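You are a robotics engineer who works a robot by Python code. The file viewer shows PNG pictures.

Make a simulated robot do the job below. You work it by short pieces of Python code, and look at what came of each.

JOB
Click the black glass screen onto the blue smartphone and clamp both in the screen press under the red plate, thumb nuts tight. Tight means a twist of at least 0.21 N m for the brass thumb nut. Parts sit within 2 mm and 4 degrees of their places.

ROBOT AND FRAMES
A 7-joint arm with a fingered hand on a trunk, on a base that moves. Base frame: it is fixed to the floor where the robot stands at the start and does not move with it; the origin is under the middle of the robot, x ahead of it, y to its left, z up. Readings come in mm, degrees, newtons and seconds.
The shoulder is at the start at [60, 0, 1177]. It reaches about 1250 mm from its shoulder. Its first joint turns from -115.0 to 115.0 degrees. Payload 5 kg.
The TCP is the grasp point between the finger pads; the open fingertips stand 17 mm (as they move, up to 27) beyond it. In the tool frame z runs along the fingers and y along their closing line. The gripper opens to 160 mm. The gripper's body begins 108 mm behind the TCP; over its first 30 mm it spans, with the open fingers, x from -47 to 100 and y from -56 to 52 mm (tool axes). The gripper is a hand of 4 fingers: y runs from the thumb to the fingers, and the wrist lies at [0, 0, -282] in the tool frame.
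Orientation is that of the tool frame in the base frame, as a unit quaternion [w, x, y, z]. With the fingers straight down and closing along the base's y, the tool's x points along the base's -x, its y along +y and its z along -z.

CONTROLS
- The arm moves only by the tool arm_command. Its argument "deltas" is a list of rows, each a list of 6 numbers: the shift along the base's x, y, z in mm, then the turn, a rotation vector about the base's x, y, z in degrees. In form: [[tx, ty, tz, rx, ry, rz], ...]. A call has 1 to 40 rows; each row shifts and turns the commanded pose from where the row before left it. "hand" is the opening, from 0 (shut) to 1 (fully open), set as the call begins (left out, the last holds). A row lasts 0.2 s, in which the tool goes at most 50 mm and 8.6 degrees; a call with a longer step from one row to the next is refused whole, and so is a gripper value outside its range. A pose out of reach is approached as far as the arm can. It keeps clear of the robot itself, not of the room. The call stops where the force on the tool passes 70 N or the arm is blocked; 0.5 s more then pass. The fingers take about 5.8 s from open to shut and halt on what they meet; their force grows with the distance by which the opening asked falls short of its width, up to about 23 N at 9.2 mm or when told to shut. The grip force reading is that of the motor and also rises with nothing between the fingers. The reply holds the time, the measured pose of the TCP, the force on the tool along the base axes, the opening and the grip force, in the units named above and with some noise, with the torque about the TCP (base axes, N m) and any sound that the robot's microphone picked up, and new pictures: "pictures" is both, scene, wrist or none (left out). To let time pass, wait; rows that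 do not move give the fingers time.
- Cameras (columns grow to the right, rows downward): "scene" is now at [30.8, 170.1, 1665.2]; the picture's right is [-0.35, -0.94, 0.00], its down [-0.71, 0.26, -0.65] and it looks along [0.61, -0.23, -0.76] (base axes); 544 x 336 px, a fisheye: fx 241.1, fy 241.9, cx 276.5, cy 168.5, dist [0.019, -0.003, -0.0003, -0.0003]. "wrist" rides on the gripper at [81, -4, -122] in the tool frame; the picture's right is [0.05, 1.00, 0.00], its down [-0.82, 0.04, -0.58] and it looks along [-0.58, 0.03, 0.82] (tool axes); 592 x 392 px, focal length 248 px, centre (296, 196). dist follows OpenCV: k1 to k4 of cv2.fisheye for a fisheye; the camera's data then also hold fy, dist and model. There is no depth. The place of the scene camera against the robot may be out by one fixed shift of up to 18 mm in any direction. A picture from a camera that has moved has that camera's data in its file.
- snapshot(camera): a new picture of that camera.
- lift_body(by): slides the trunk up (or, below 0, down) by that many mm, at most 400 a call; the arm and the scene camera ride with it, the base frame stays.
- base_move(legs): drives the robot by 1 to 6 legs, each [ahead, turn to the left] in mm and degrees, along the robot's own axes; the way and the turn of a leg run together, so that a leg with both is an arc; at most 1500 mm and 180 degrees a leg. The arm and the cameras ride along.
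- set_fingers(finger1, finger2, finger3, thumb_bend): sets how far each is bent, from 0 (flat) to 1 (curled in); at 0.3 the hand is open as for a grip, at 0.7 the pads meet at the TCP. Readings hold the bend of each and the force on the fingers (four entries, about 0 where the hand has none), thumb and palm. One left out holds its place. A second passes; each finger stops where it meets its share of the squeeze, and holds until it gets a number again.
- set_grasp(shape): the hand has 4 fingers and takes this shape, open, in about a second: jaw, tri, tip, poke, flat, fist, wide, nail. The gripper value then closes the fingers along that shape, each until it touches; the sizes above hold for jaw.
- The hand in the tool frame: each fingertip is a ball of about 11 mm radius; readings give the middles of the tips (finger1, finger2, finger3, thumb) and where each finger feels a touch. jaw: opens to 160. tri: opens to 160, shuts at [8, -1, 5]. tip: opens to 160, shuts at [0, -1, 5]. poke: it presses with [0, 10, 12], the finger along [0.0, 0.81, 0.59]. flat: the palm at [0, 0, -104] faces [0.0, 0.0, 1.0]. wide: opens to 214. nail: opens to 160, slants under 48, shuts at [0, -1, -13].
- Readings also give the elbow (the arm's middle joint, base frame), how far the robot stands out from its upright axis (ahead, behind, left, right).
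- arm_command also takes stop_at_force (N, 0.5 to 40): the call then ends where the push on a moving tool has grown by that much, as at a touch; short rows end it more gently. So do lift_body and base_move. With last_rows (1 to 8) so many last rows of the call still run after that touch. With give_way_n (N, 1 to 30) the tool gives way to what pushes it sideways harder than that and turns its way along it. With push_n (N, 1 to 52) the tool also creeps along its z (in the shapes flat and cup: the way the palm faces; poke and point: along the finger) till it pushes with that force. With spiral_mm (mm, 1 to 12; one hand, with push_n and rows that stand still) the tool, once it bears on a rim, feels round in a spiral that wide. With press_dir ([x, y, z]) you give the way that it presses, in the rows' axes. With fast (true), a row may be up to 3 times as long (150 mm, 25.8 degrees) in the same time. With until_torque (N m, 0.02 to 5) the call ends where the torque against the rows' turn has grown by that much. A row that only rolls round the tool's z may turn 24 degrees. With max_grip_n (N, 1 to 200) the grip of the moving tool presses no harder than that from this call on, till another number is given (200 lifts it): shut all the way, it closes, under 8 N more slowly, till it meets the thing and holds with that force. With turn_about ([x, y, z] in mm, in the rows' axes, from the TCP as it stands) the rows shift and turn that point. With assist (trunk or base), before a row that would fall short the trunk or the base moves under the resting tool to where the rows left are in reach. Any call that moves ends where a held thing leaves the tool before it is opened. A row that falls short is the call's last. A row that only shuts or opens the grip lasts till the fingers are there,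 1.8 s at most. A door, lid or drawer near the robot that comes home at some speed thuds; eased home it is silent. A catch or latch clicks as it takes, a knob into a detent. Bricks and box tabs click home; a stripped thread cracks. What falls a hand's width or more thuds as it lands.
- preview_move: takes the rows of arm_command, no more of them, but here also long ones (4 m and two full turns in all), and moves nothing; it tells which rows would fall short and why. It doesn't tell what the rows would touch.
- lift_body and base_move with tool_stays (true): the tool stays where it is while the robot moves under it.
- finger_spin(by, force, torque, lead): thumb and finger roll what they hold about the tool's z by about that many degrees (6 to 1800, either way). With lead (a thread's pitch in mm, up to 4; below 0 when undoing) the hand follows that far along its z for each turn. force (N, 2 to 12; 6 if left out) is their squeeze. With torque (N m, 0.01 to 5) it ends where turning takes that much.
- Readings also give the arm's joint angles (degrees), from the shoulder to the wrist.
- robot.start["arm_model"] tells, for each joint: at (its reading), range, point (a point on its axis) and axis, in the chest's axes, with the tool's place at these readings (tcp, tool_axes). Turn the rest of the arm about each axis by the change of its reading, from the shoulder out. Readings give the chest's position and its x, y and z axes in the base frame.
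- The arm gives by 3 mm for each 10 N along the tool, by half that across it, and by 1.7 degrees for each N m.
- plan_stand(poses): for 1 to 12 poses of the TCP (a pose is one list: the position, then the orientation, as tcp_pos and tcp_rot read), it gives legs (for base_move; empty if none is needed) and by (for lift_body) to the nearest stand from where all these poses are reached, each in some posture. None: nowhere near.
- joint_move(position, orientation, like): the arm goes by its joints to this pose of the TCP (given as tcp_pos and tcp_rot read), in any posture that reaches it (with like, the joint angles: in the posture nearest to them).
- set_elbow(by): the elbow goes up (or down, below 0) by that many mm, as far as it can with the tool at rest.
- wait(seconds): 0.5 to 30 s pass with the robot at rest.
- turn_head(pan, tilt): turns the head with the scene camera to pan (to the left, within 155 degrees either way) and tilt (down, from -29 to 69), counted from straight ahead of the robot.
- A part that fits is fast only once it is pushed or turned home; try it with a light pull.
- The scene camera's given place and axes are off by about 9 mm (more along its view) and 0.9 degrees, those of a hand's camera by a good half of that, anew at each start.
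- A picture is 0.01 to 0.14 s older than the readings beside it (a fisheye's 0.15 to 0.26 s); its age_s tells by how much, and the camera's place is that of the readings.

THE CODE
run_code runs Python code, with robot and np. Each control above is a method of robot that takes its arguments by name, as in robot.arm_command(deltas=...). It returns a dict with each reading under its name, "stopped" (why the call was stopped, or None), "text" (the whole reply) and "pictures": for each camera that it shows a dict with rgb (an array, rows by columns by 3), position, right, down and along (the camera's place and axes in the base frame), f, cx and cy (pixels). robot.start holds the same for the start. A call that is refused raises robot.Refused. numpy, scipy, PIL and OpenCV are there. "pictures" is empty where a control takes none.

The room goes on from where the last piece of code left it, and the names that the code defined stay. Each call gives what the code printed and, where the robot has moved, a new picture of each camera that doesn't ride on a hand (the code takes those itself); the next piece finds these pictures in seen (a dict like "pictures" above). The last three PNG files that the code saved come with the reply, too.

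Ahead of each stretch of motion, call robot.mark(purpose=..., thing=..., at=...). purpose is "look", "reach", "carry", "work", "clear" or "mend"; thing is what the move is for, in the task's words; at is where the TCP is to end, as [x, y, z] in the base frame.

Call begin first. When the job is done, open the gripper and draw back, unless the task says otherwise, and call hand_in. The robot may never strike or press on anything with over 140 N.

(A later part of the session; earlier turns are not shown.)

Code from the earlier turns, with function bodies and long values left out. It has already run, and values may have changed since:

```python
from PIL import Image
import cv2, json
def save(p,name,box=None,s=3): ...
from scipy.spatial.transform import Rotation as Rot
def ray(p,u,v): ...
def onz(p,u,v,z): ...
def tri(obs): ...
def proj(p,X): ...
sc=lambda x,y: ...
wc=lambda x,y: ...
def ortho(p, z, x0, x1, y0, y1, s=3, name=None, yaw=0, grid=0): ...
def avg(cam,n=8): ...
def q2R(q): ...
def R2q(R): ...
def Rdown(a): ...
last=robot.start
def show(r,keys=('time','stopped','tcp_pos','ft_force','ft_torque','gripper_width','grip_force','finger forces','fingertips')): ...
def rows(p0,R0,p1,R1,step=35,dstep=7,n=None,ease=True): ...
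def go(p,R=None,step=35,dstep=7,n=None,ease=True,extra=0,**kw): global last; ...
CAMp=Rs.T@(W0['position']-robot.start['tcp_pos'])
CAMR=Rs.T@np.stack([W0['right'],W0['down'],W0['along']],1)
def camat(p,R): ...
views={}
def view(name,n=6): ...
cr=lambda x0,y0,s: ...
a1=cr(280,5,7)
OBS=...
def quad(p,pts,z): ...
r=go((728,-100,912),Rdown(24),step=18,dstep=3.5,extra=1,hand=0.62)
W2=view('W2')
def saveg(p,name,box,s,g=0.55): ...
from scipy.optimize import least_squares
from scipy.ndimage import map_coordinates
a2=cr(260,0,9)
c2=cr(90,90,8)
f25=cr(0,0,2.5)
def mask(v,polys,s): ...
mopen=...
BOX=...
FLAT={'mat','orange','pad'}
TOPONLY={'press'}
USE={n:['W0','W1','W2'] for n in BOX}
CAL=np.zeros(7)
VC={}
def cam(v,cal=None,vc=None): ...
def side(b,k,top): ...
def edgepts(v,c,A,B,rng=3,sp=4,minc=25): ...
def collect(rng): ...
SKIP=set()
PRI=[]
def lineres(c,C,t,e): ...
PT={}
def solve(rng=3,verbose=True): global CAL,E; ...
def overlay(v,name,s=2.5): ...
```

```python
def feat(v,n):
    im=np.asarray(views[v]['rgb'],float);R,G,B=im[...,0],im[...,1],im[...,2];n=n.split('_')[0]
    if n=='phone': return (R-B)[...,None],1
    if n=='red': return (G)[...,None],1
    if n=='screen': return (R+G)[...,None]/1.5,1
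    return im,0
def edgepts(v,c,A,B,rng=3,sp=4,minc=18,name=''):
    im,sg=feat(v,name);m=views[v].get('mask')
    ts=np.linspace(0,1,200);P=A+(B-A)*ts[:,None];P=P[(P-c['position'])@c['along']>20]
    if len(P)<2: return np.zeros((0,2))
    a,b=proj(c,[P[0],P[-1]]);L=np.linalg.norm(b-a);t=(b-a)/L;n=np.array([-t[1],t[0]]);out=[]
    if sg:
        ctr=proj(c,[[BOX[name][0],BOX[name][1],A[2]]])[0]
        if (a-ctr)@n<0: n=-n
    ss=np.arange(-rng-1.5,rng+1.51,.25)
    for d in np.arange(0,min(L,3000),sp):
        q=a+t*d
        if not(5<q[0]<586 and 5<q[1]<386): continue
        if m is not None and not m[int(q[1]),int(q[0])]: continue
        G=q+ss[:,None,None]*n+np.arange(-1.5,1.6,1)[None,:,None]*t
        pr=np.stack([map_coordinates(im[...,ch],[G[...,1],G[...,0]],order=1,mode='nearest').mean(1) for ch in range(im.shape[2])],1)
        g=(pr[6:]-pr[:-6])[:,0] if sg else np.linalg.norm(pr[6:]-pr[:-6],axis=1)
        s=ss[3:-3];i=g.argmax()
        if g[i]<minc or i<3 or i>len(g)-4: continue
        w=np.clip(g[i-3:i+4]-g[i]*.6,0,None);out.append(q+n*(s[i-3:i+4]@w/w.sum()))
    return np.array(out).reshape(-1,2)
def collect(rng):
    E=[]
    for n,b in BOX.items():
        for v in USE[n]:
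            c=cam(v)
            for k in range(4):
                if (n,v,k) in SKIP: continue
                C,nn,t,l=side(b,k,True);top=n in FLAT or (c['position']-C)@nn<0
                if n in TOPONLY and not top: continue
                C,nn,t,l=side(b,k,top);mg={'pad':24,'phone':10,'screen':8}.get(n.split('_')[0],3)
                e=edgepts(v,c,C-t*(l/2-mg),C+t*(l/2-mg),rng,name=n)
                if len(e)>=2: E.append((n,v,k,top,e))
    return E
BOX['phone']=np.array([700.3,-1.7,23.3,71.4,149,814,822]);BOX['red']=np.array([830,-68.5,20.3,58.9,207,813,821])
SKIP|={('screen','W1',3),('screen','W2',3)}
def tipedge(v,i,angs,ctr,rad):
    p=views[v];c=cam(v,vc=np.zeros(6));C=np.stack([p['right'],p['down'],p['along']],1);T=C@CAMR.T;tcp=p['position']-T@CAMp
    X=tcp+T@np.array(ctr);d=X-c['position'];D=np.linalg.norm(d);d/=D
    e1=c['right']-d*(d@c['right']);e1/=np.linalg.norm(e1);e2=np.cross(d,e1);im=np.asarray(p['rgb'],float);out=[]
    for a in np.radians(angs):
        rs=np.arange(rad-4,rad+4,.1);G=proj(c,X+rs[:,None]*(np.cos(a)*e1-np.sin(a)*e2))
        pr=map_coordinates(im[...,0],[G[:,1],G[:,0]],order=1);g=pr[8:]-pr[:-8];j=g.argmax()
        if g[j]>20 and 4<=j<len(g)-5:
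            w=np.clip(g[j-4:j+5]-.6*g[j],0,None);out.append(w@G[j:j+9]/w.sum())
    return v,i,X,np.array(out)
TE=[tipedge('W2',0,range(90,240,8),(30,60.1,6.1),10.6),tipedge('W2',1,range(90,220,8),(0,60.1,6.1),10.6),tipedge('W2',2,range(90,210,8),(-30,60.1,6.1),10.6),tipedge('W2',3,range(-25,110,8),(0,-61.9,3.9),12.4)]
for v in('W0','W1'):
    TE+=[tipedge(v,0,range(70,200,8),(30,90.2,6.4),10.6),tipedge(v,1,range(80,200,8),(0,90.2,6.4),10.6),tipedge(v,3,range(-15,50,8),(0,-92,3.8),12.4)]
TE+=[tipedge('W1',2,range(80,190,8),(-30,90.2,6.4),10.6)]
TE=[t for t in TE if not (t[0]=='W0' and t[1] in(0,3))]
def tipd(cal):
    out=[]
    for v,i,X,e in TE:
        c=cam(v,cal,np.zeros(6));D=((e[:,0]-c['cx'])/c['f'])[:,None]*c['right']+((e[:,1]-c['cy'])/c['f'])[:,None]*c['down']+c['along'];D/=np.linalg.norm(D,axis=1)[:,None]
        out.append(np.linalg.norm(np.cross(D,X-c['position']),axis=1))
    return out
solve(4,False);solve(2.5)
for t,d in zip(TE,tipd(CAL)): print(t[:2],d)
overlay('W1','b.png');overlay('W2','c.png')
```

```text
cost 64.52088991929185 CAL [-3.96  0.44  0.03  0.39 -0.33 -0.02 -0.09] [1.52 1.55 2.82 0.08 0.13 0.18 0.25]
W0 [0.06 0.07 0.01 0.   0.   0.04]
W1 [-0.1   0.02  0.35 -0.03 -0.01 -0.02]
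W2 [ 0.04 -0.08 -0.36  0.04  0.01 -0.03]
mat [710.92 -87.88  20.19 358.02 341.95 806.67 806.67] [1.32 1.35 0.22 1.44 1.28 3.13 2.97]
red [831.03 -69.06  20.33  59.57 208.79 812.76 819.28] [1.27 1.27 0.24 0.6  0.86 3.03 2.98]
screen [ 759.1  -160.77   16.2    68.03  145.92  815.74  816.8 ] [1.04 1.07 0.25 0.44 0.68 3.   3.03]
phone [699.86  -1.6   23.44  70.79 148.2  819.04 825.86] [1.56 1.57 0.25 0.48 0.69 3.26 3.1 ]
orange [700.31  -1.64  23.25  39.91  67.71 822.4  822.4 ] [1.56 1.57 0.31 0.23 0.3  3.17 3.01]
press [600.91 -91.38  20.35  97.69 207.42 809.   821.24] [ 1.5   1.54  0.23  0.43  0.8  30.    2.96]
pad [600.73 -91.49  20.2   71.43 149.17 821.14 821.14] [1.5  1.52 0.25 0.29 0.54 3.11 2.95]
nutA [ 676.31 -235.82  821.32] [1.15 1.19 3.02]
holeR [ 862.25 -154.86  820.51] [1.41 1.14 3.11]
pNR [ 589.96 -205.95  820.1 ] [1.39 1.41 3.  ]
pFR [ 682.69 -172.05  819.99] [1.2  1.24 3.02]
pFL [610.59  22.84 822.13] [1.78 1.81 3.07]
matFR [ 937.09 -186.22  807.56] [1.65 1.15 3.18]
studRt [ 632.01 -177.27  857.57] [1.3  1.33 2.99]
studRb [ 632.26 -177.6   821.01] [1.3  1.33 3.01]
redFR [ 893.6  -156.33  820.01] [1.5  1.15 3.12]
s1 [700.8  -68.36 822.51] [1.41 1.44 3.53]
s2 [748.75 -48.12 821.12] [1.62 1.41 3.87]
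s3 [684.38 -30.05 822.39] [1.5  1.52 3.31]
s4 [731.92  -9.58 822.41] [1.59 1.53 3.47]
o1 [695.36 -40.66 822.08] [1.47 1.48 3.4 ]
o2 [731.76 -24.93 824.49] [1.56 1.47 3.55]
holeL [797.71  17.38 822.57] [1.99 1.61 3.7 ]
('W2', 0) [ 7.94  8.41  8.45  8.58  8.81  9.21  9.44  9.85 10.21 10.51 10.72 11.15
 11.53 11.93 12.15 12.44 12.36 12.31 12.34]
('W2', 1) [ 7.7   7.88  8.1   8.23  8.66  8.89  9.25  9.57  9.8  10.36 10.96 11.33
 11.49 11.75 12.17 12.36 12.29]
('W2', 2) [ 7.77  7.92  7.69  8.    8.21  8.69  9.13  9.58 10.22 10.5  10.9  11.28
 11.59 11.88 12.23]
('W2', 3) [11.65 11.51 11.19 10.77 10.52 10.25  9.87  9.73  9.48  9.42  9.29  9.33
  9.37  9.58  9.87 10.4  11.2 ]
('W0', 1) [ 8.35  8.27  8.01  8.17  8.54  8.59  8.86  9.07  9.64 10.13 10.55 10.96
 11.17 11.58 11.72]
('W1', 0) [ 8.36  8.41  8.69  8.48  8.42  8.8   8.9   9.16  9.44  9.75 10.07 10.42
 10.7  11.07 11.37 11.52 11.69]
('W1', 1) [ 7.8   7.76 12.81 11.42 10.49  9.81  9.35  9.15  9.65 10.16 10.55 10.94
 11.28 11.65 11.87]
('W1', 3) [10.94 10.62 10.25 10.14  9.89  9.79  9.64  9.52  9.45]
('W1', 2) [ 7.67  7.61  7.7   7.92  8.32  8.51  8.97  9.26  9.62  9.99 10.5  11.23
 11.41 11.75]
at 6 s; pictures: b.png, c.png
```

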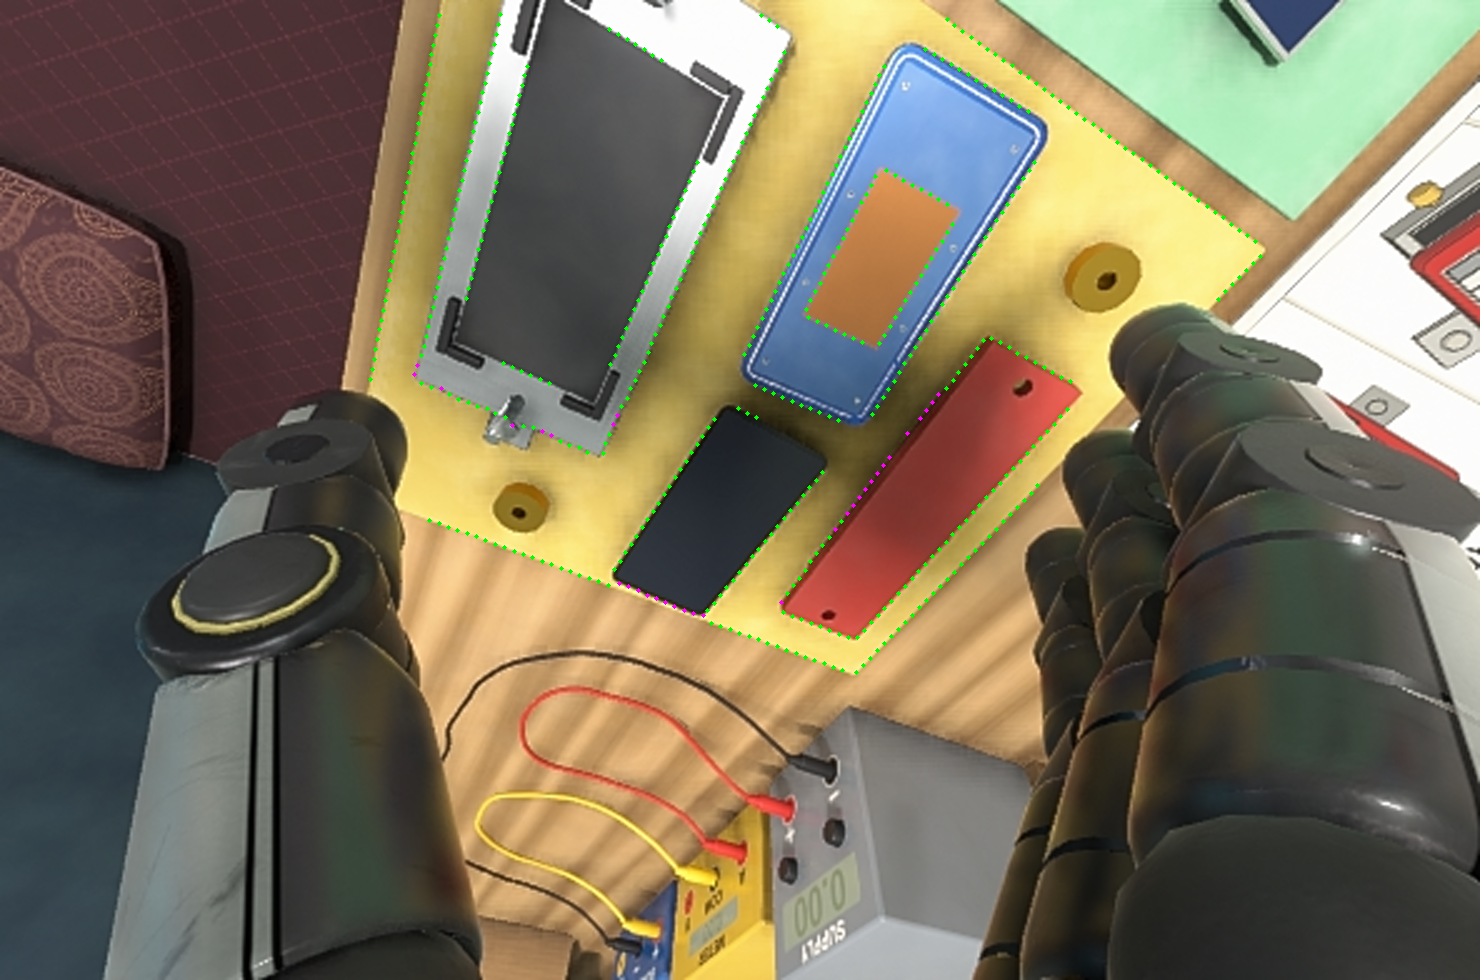

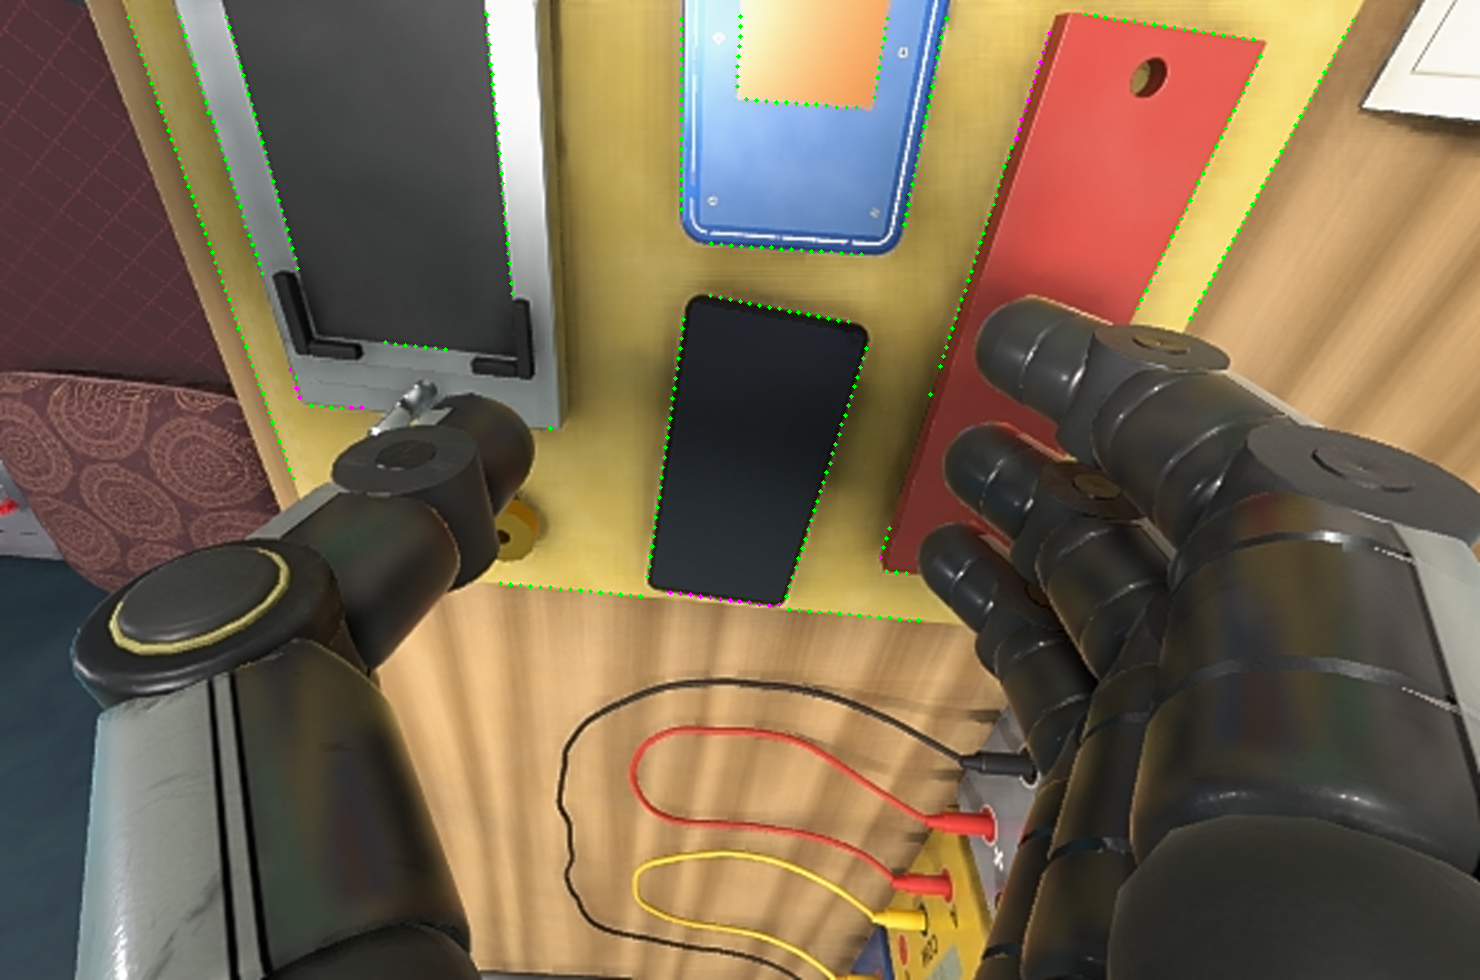

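```python
TE=[t for t in TE if t[:2]!=('W1',1)]
def tippri(B,P,cal,cs):
    ds=tipd(cal);f=np.concatenate([d for t,d in zip(TE,ds) if t[1]<3]);th=np.concatenate([d for t,d in zip(TE,ds) if t[1]==3])
    return np.r_[(f-f.mean())/1.2,(th-th.mean())/1.2,(f.mean()-10.6)/.5,(th.mean()-12.4)/.5]
PRI=[tippri]
solve(2.5)
for t,d in zip(TE,tipd(CAL)): print(t[:2],d.round(1))
```

```text
cost 68.61047457744296 CAL [-2.09  2.05  1.86  0.39 -0.4   0.13 -0.06] [0.43 0.48 0.62 0.08 0.09 0.11 0.24]
W0 [ 0.2   0.01  0.06 -0.   -0.04  0.02]
W1 [ 0.04  0.14  0.43 -0.03 -0.02 -0.02]
W2 [-0.24 -0.15 -0.49  0.05  0.04 -0.04]
mat [711.29 -85.76  20.02 359.45 343.23 803.76 803.75] [0.61 0.45 0.13 0.82 0.68 1.27 0.78]
red [831.89 -67.27  20.15  59.76 209.54 809.85 816.49] [0.66 0.5  0.16 0.58 0.58 1.02 0.88]
screen [ 759.41 -159.11   16.02   68.3   146.38  812.79  813.88] [0.53 0.4  0.17 0.36 0.53 0.88 0.98]
phone [700.42   0.82  23.29  71.1  148.81 816.06 822.92] [0.62 0.49 0.17 0.42 0.51 1.54 1.22]
orange [700.9    0.77  23.09  40.11  67.99 819.36 819.36] [0.61 0.49 0.26 0.19 0.21 1.39 0.97]
press [600.8  -89.    20.19  98.03 208.16 809.   818.38] [ 0.57  0.51  0.16  0.32  0.5  30.    0.78]
pad [600.62 -89.12  20.04  71.7  149.72 818.27 818.27] [0.55 0.48 0.18 0.18 0.29 1.24 0.74]
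nutA [ 676.06 -234.19  818.43] [0.65 0.65 0.99]
holeR [ 862.94 -153.49  817.7 ] [1.16 0.73 1.25]
pNR [ 589.47 -203.96  817.22] [0.65 0.62 0.91]
pFR [ 682.67 -170.21  817.13] [0.58 0.57 0.99]
pFL [610.83  25.59 819.26] [0.72 0.67 1.14]
matFR [ 938.   -185.18  804.72] [1.5  0.86 1.4 ]
studRt [ 631.73 -175.31  854.81] [0.61 0.58 0.92]
studRb [ 632.02 -175.64  818.14] [0.59 0.56 0.93]
redFR [ 894.41 -155.05  817.21] [1.29 0.77 1.28]
s1 [701.18 -66.23 819.54] [0.63 0.62 2.09]
s2 [749.41 -46.04 818.16] [1.02 0.56 2.62]
s3 [684.79 -27.69 819.45] [0.61 0.5  1.68]
s4 [732.6   -7.28 819.49] [0.79 0.53 2.  ]
o1 [695.79 -38.38 819.13] [0.62 0.51 1.85]
o2 [732.4  -22.69 821.56] [0.8  0.5  2.12]
holeL [798.76  19.6  819.68] [1.41 0.71 2.38]
('W2', 0) [10.  10.4 10.2 10.2 10.2 10.3 10.3 10.3 10.4 10.3 10.2 10.3 10.4 10.5
 10.4 10.4 10.2 10.   9.9]
('W2', 1) [10.  10.  10.1 10.  10.2 10.1 10.2 10.1 10.  10.2 10.4 10.4 10.2 10.2
 10.3 10.2  9.9]
('W2', 2) [10.2 10.2  9.8  9.8  9.8 10.  10.1 10.2 10.4 10.3 10.3 10.3 10.3 10.2
 10.3]
('W2', 3) [12.5 12.7 12.8 12.7 12.8 12.7 12.6 12.6 12.5 12.5 12.4 12.4 12.4 12.5
 12.7 13.  13.5]
('W0', 1) [10.7 10.5 10.1 10.1 10.3 10.2 10.2 10.1 10.4 10.5 10.6 10.7 10.5 10.6
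 10.4]
('W1', 0) [10.4 10.5 10.7 10.4 10.3 10.5 10.4 10.5 10.5 10.5 10.6 10.6 10.6 10.6
 10.6 10.5 10.4]
('W1', 3) [12.3 12.3 12.3 12.5 12.5 12.6 12.6 12.6 12.6]
('W1', 2) [10.1 10.   9.9 10.  10.2 10.1 10.3 10.3 10.3 10.4 10.5 10.8 10.7 10.6]
at 6 s; pictures: none, as the robot has not moved
```

```python
from scipy.interpolate import CubicSpline, PchipInterpolator
def path(pts,R1=None,step=30,dstep=6,extra=0,nmin=3,rspan=(0,1),dry=False,**kw):
    # flowing path through the points, turning on the way
    global last
    P=np.array([last['tcp_pos']]+[list(p) for p in pts],float);s=np.r_[0,np.cumsum(np.linalg.norm(np.diff(P,axis=0),axis=1))]
    R0=q2R(last['tcp_rot']);rv=np.zeros(3) if R1 is None else np.degrees((R1*R0.inv()).as_rotvec())
    n=int(max(nmin,np.ceil(1.5*s[-1]/step),np.ceil(1.5*np.linalg.norm(rv)/dstep/(rspan[1]-rspan[0]))))
    t=np.linspace(0,1,n+1);t=.85*(3*t*t-2*t**3)+.15*t
    Q=PchipInterpolator(s,P)(t*s[-1]);k=np.clip((t-rspan[0])/(rspan[1]-rspan[0]),0,1)
    D=np.c_[np.diff(Q,axis=0),np.diff(k)[:,None]*rv].tolist()+[[0]*6]*extra
    if dry: return Q,D
    last=robot.arm_command(deltas=D,**kw);return last
robot.mark(purpose='reach',thing='black glass screen',at=[759.4,-159.1,822])
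r=path([(755,-151,868),(759.4,-159.1,838)],Rdown(16.0),step=25,extra=2,hand=77/160);show(r)
W3=view('W3');save(W3,'a.png',None,2.5)
```

```text
{'time': 7.4, 'stopped': None, 'tcp_pos': [760.1, -157.3, 836.7], 'ft_force': [-0.7, -1.3, 0.3], 'ft_torque': [-0.03, 0.0, -0.03], 'gripper_width': 77.3, 'grip_force': 0.0, 'finger forces': [0.0, 0.0, 0.0, 0.1, 0.1, 0.1], 'fingertips': [[30.2, 49.4, 6.4], [0.3, 48.8, 6.1], [-30.2, 50.1, 6.1], [0.4, -50.7, 3.9]]} head 16.1 zaxis [0.0056, 0.0008, -1.0]
at 7 s; pictures: scene, a.png
```

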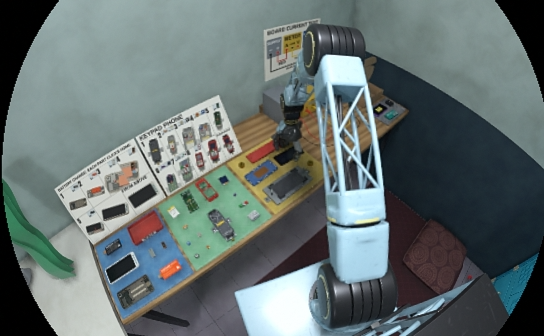

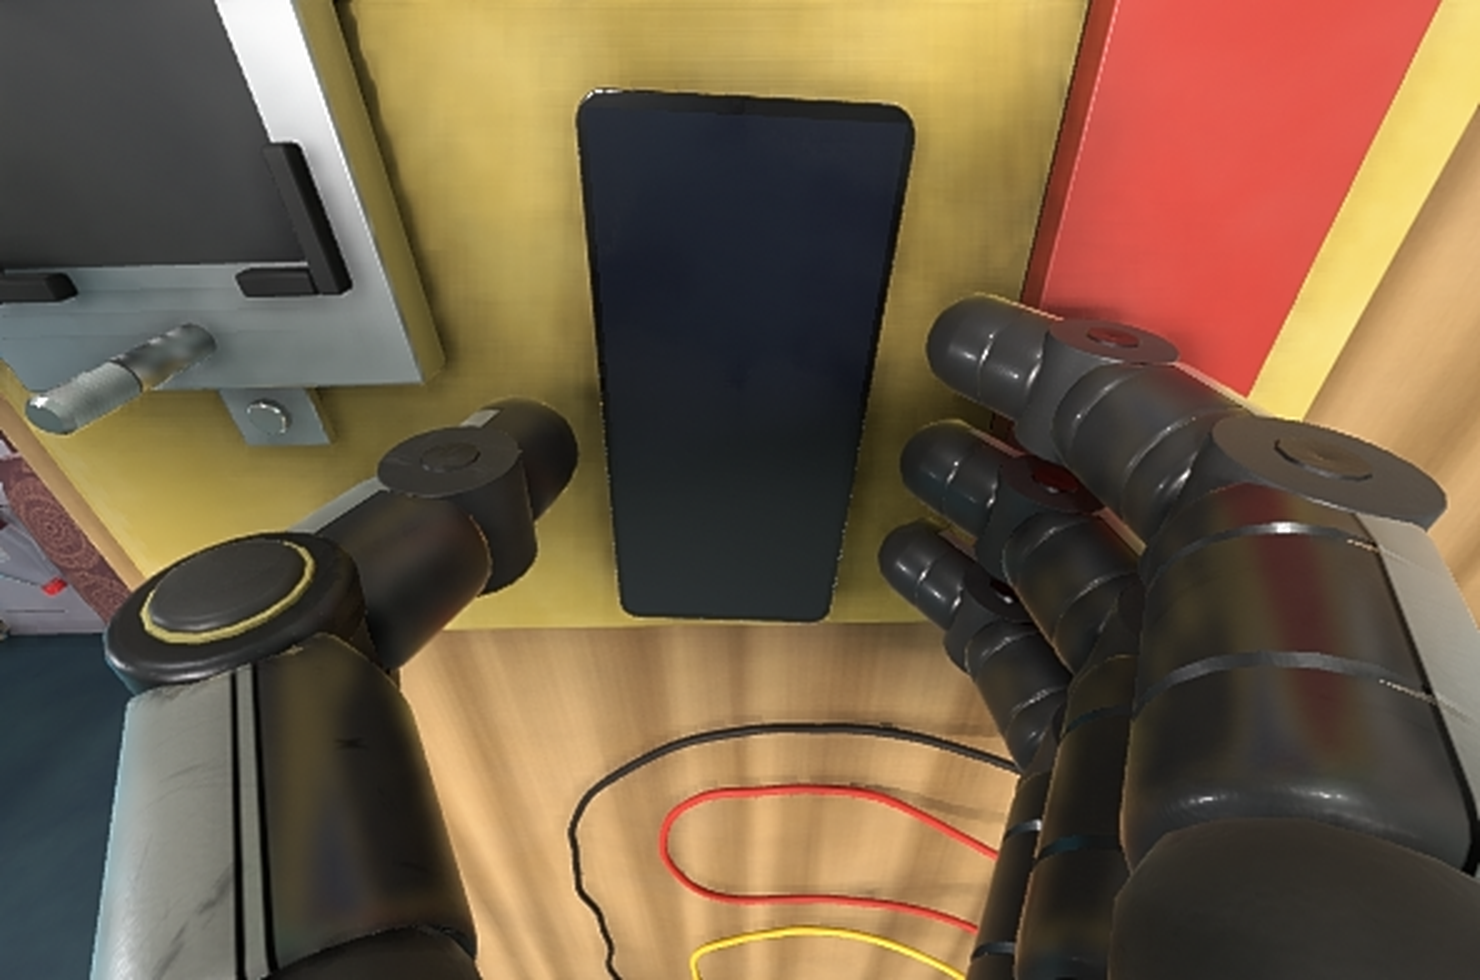

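```python
M77=[[(90,980),(100,640),(375,470),(490,395),(560,400),(582,450),(540,570),(410,680),(480,980)],[(940,980),(965,700),(875,560),(898,460),(922,335),(975,288),(1175,335),(1450,480),(1480,600),(1480,980)]]
mask('W3',M77+[[(20,400),(190,318),(220,350),(335,440),(240,450),(50,440)]],2.5)
for n in('mat','red','screen','press','pad'): USE[n]=USE[n]+['W3']
OBS['pFR']['W3']=f25(423,383);OBS['pNR']['W3']=f25(26,391);OBS['studRt']['W3']=f25(44,414)
solve(4,False);solve(2.5);overlay('W3','c.png')
save(W3,'a.png',(0,40,200,200),7);saveg(W3,'b.png',(220,25,380,130),8)
```

```text
cost 90.79657321704981 CAL [-2.23  1.87  2.19  0.34 -0.35  0.09 -0.13] [0.39 0.45 0.6  0.07 0.08 0.1  0.22]
W0 [ 0.43  0.01  0.08 -0.01 -0.08  0.01]
W1 [ 0.17  0.25  0.67 -0.01 -0.05  0.  ]
W2 [ 0.03  0.08 -0.1   0.07 -0.01 -0.02]
W3 [-0.64 -0.34 -0.64 -0.01  0.1  -0.05]
mat [712.   -85.68  20.11 359.75 343.36 803.78 803.78] [0.55 0.4  0.12 0.75 0.61 1.22 0.69]
red [832.27 -66.99  20.3   59.98 209.41 810.05 817.06] [0.6  0.43 0.15 0.56 0.54 0.96 0.8 ]
screen [ 760.05 -158.92   16.1    68.45  146.71  813.34  814.05] [0.44 0.34 0.14 0.23 0.42 0.76 0.73]
phone [700.8    0.89  23.38  71.07 148.75 816.23 823.2 ] [0.6  0.45 0.17 0.42 0.5  1.5  1.2 ]
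orange [701.26   0.85  23.2   40.1   67.97 819.62 819.62] [0.59 0.44 0.26 0.18 0.21 1.36 0.93]
press [601.33 -89.15  20.23  98.02 208.34 809.   818.36] [ 0.54  0.47  0.14  0.3   0.39 30.    0.7 ]
pad [601.15 -89.22  20.17  71.74 149.75 818.23 818.23] [0.53 0.46 0.16 0.17 0.26 1.2  0.67]
nutA [ 676.75 -234.2   818.55] [0.59 0.63 0.94]
holeR [ 863.66 -153.24  818.  ] [1.11 0.69 1.2 ]
pNR [ 590.06 -204.07  817.6 ] [0.61 0.56 0.76]
pFR [ 683.22 -170.26  817.54] [0.5  0.49 0.84]
pFL [611.19  25.52 819.27] [0.71 0.65 1.09]
matFR [ 938.86 -184.85  805.09] [1.44 0.81 1.35]
studRt [ 631.65 -175.53  855.89] [0.55 0.51 0.71]
studRb [ 632.64 -175.68  818.2 ] [0.55 0.54 0.88]
redFR [ 895.17 -154.76  817.55] [1.23 0.72 1.24]
s1 [701.65 -66.13 819.77] [0.61 0.59 2.07]
s2 [749.84 -45.88 818.46] [1.01 0.53 2.6 ]
s3 [685.22 -27.63 819.64] [0.59 0.47 1.66]
s4 [732.99  -7.16 819.74] [0.77 0.49 1.98]
o1 [696.23 -38.31 819.34] [0.6  0.47 1.83]
o2 [732.81 -22.56 821.83] [0.78 0.46 2.1 ]
holeL [799.1   19.81 820.02] [1.4  0.67 2.36]
at 7 s; pictures: c.png, a.png, b.png
```

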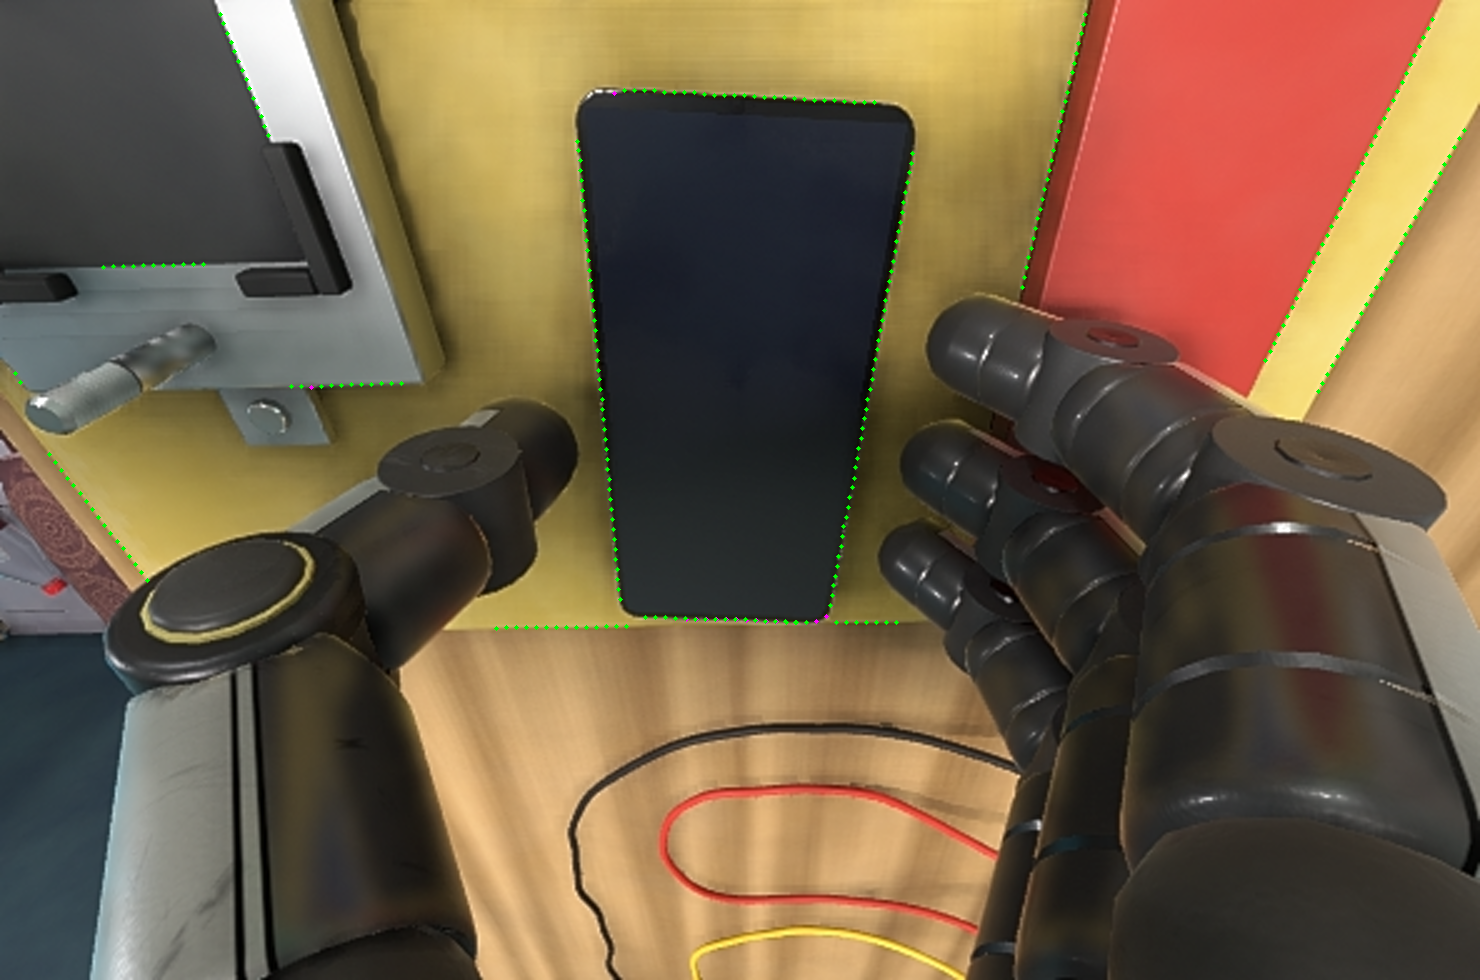

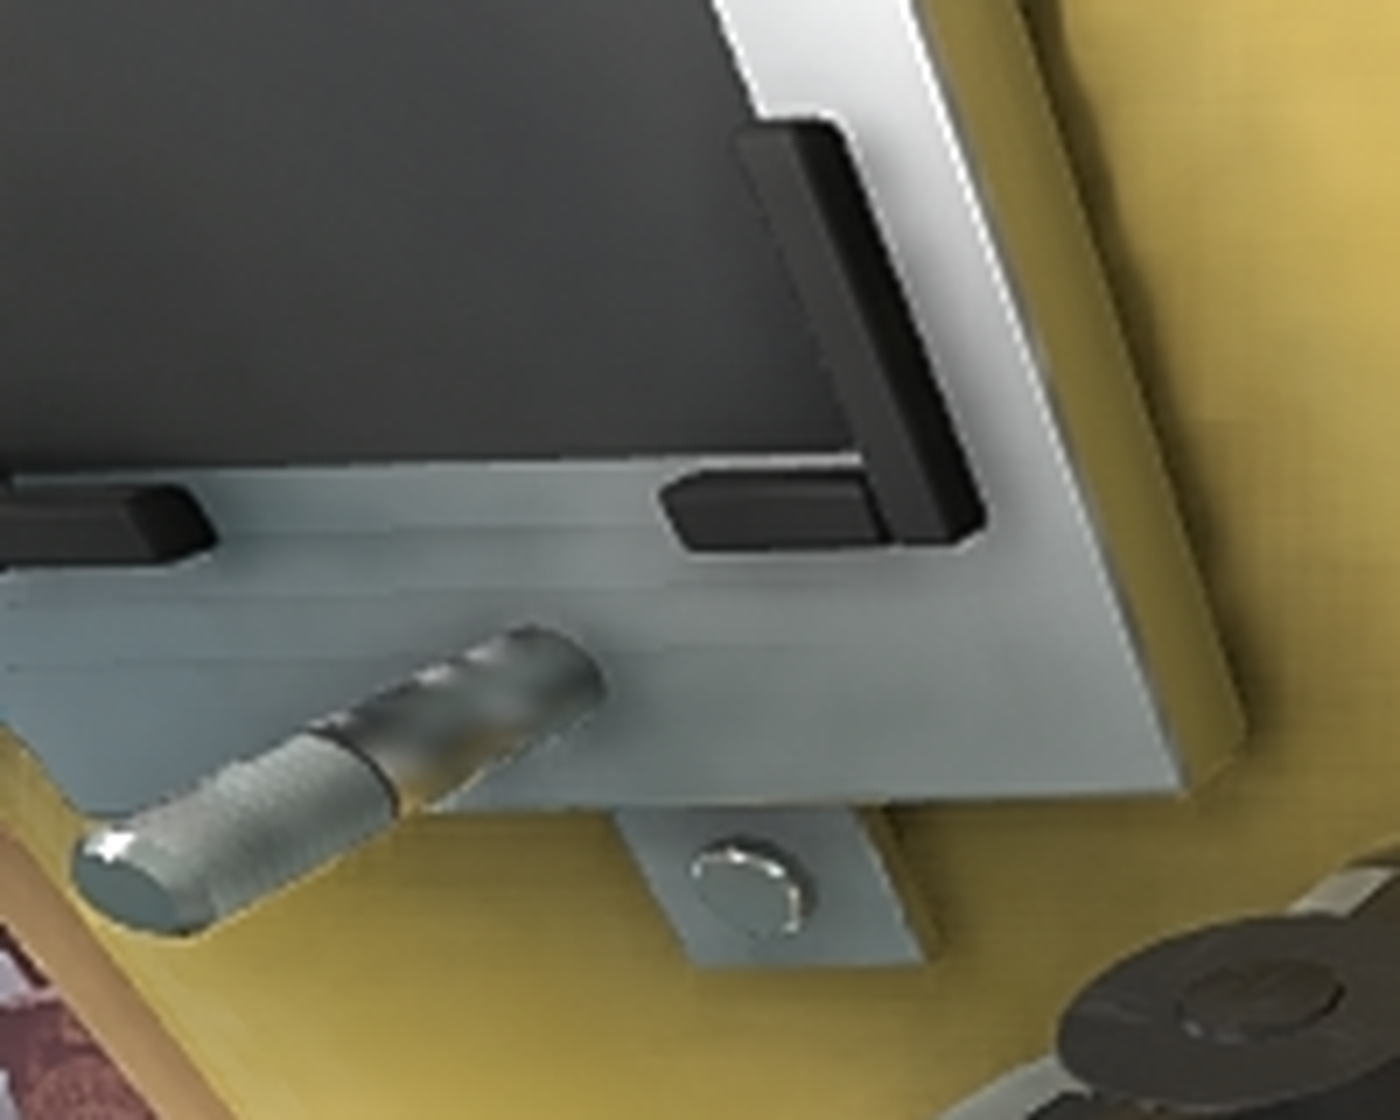

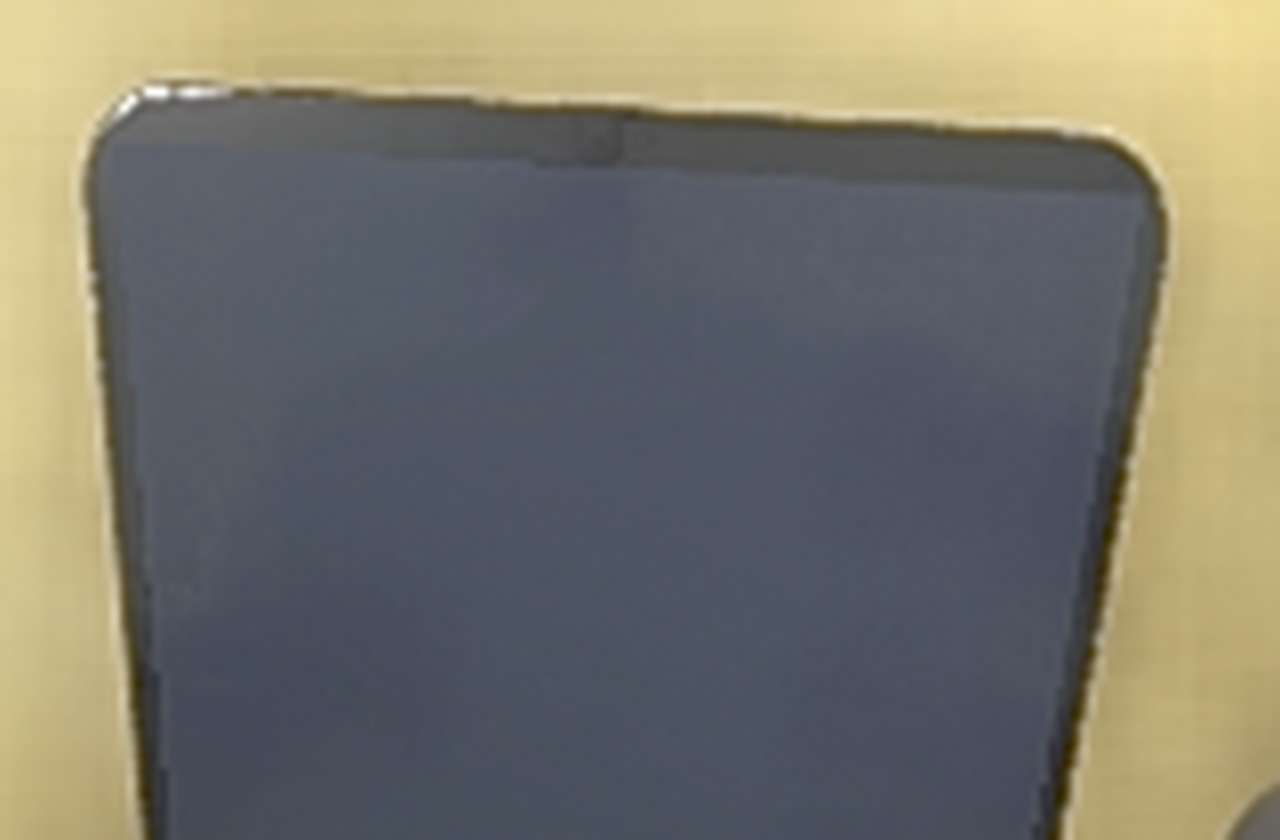

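```python
r=go((760.4,-158.8,821.8),Rdown(16.1),n=4,stop_at_force=3,extra=1);show(r)
if r['stopped'] is None and max(r['finger forces'])<.5:
    r=last=robot.arm_command(deltas=[[0]*6]*3,hand=0.3,max_grip_n=8);print(r['text'])
W4=view('W4');save(W4,'a.png',None,2.5)
```

```text
{'time': 9.3, 'stopped': "stopped in row 6: the force on the tool changed by as much as was asked; the commanded pose now lies on the row's line, as far along as the tool got", 'tcp_pos': [760.3, -160.4, 823.1], 'ft_force': [-1.5, 0.9, 1.2], 'ft_torque': [0.01, -0.1, 0.05], 'gripper_width': 77.0, 'grip_force': 0.1, 'finger forces': [0.1, 0.5, 1.4, 0.1, 0.1, 0.1], 'fingertips': [[30.2, 49.4, 6.4], [0.3, 48.8, 6.1], [-30.2, 50.1, 6.1], [0.4, -50.7, 3.9]]} head 16.17 zaxis [-0.002, 0.004, -1.0]
at 9 s; pictures: scene, a.png
```

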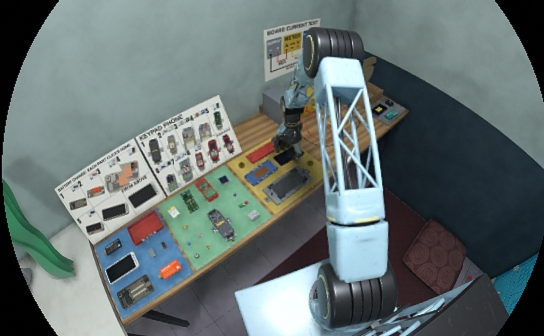

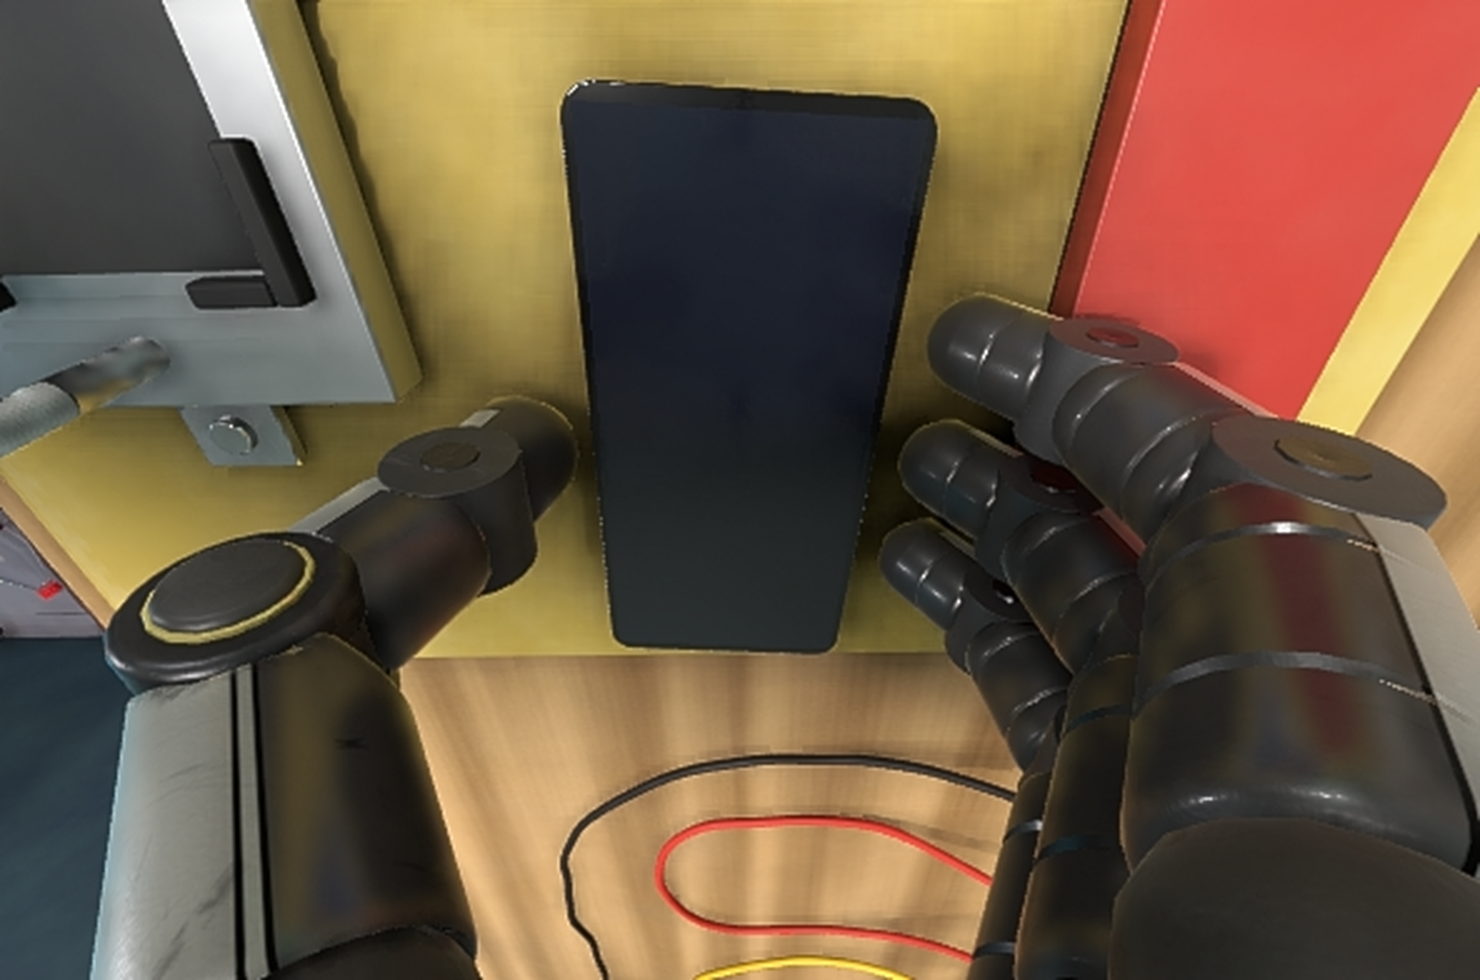

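```python
print(r['text'])
mask('W4',M77+[[(0,400),(150,330),(175,360),(310,400),(310,470),(0,470)]],2.5)
for n in('mat','red','screen','press','pad'): USE[n]=USE[n]+['W4']
OBS['pFR']['W4']=f25(396,402)
solve(4,False);solve(2.5)
def tcp_of(v):
    p=views[v];C=np.stack([p['right'],p['down'],p['along']],1);T=C@CAMR.T;return p['position']-T@CAMp,T
for v in views: print(v,tcp_of(v)[0],views[v]['r']['tcp_pos'])
```

```text
time: 9.3
tcp_pos: [760.3, -160.4, 823.1]
tcp_rot: [-0.002, 0.601, 0.8, 0.001]
ft_force: [-1.5, 0.9, 1.2]
ft_torque: [0.01, -0.1, 0.05]
gripper_width: 77.0
grip_force: 0.1
shape: jaw
bend: [0.51, 0.51, 0.51, 0.51]
finger forces: [0.1, 0.5, 1.4, 0.1, 0.1, 0.1]
fingertips: [[30.2, 49.4, 6.4], [0.3, 48.8, 6.1], [-30.2, 50.1, 6.1], [0.4, -50.7, 3.9]]
touch: [-, [-4.0, 49.4, 18.5], [-33.3, 50.2, 19.6], -]
joint angles: [16.0, 51.8, 4.3, 93.2, -5.4, 35.3, -25.2]
elbow: [465.0, -113.7, 1454.1]
joints allow a turn about the tool's z of: [240.0, -190.0]
trunk travel left (down, up): [-532.0, 458.0]
robot x, y, heading: [2.7, 3.0, -0.1]
stands out: [856.0, 310.0, 350.0, 350.0]
chest position: [0.5, 1.0, 1181.4]
chest axes: [[1.0, 0.0001, 0.0003], [-0.0001, 1.0, -0.0005], [-0.0003, 0.0005, 1.0]]
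head pan, tilt: [-20.3, 49.7]
stopped in row 6: the force on the tool changed by as much as was asked; the commanded pose now lies on the row's line, as far along as the tool got
cost 110.01618269609213 CAL [-2.41  1.92  2.13  0.4  -0.35  0.06 -0.17] [0.38 0.44 0.59 0.07 0.08 0.1  0.21]
W0 [ 0.42 -0.02  0.08 -0.02 -0.09  0.02]
W1 [ 0.1   0.37  0.57  0.   -0.05  0.  ]
W2 [ 0.02  0.27 -0.4   0.07  0.01 -0.03]
W3 [-0.8   0.03 -1.03 -0.06  0.08 -0.05]
W4 [ 0.27 -0.66  0.78  0.06  0.    0.01]
mat [711.82 -85.44  20.12 360.   343.63 803.41 803.41] [0.52 0.38 0.12 0.72 0.58 1.19 0.65]
red [832.21 -66.62  20.31  59.71 209.23 809.01 816.85] [0.58 0.4  0.14 0.57 0.52 0.98 0.75]
screen [ 760.   -158.72   16.12   68.54  146.92  813.1   813.62] [0.41 0.32 0.13 0.21 0.4  0.74 0.69]
phone [700.68   1.18  23.38  71.13 148.89 815.79 822.85] [0.6  0.42 0.17 0.42 0.49 1.5  1.19]
orange [701.16   1.13  23.19  40.14  68.05 819.24 819.24] [0.59 0.42 0.26 0.18 0.21 1.35 0.91]
press [601.13 -88.94  20.26  98.13 208.44 809.   818.05] [ 0.52  0.46  0.14  0.29  0.37 30.    0.67]
pad [600.96 -89.02  20.23  71.85 149.84 817.89 817.89] [0.51 0.45 0.16 0.16 0.25 1.18 0.64]
nutA [ 676.66 -234.07  818.15] [0.57 0.62 0.92]
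holeR [ 863.65 -152.97  817.54] [1.09 0.67 1.19]
pNR [ 589.91 -203.93  817.27] [0.6  0.55 0.73]
pFR [ 683.1  -170.1   817.29] [0.47 0.46 0.8 ]
pFL [610.99  25.81 818.98] [0.7  0.64 1.08]
matFR [ 938.91 -184.57  804.55] [1.42 0.8  1.34]
studRt [ 631.55 -175.34  855.59] [0.54 0.51 0.69]
studRb [ 632.5  -175.53  817.85] [0.53 0.53 0.86]
redFR [ 895.18 -154.48  817.06] [1.21 0.71 1.22]
s1 [701.55 -65.91 819.39] [0.6  0.58 2.06]
s2 [749.77 -45.63 818.05] [1.   0.51 2.6 ]
s3 [685.1  -27.39 819.26] [0.58 0.45 1.65]
s4 [732.92  -6.88 819.32] [0.76 0.47 1.98]
o1 [696.12 -38.07 818.96] [0.59 0.46 1.83]
o2 [732.74 -22.3  821.41] [0.78 0.44 2.1 ]
holeL [799.14  20.15 819.47] [1.39 0.65 2.36]
W0 [ 563.79 -378.91 1063.61] [563.8, -378.9, 1063.6]
W1 [661.96 -45.24 983.77] [661.1, -46.9, 983.7]
W2 [728.47 -98.76 913.79] [727.0, -100.2, 912.6]
W3 [ 762.38 -156.75  838.61] [760.1, -157.3, 836.7]
W4 [ 761.37 -158.    822.69] [760.3, -160.4, 823.1]
at 9 s; pictures: none, as the robot has not moved
```

```python
r=last=robot.arm_command(deltas=[[-.6,-.1,1.2,0,0,0]]+[[0]*6]*5,hand=0.3,max_grip_n=8,pictures='wrist');print(r['text'])
print({k:v for k,v in r['pictures']['wrist'].items() if k!='rgb'})
W5=view('W5');save(W5,'a.png',None,2.5);print(W5['position'],tcp_of('W5')[0])
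```

```text
time: 10.7
tcp_pos: [760.3, -159.5, 824.8]
tcp_rot: [-0.003, 0.601, 0.799, 0.0]
ft_force: [-0.1, -0.3, 1.8]
mean force: [0.06, -0.1, 0.68]
ft_torque: [-0.04, 0.0, -0.01]
gripper_width: 63.1
grip_force: 4.8
shape: jaw
bend: [0.54, 0.54, 0.54, 0.54]
finger forces: [1.2, 1.6, 1.1, 0.1, 3.9, 0.0]
fingertips: [[29.9, 41.5, 6.1], [-0.2, 41.8, 6.1], [-29.7, 41.5, 5.6], [0.5, -44.5, 4.0]]
touch: [[30.4, 32.6, 9.7], [0.1, 33.4, 10.2], [-29.7, 32.9, 10.3], [0.2, -34.9, 9.9]]
joint angles: [16.0, 51.7, 4.2, 93.1, -5.4, 35.6, -25.1]
elbow: [461.5, -111.7, 1451.4]
joints allow a turn about the tool's z of: [240.0, -190.0]
trunk travel left (down, up): [-532.0, 458.0]
robot x, y, heading: [2.7, 3.0, -0.1]
stands out: [852.0, 310.0, 350.0, 350.0]
chest position: [0.6, 0.9, 1181.4]
chest axes: [[1.0, 0.0, 0.0002], [0.0, 1.0, -0.0005], [-0.0002, 0.0005, 1.0]]
head pan, tilt: [-20.3, 49.7]
{'position': array([733.9, -83.5, 947.4]), 'right': array([ 0.94,  0.33, -0.  ]), 'down': array([ 0.27, -0.77,  0.57]), 'along': array([ 0.19, -0.54, -0.82]), 'f': 247.5, 'cx': 296.0, 'cy': 196.0, 'age_s': 0.051}
[733.9 -83.5 947.4] [ 760.91 -158.68  825.12]
at 11 s; pictures: scene, a.png
```

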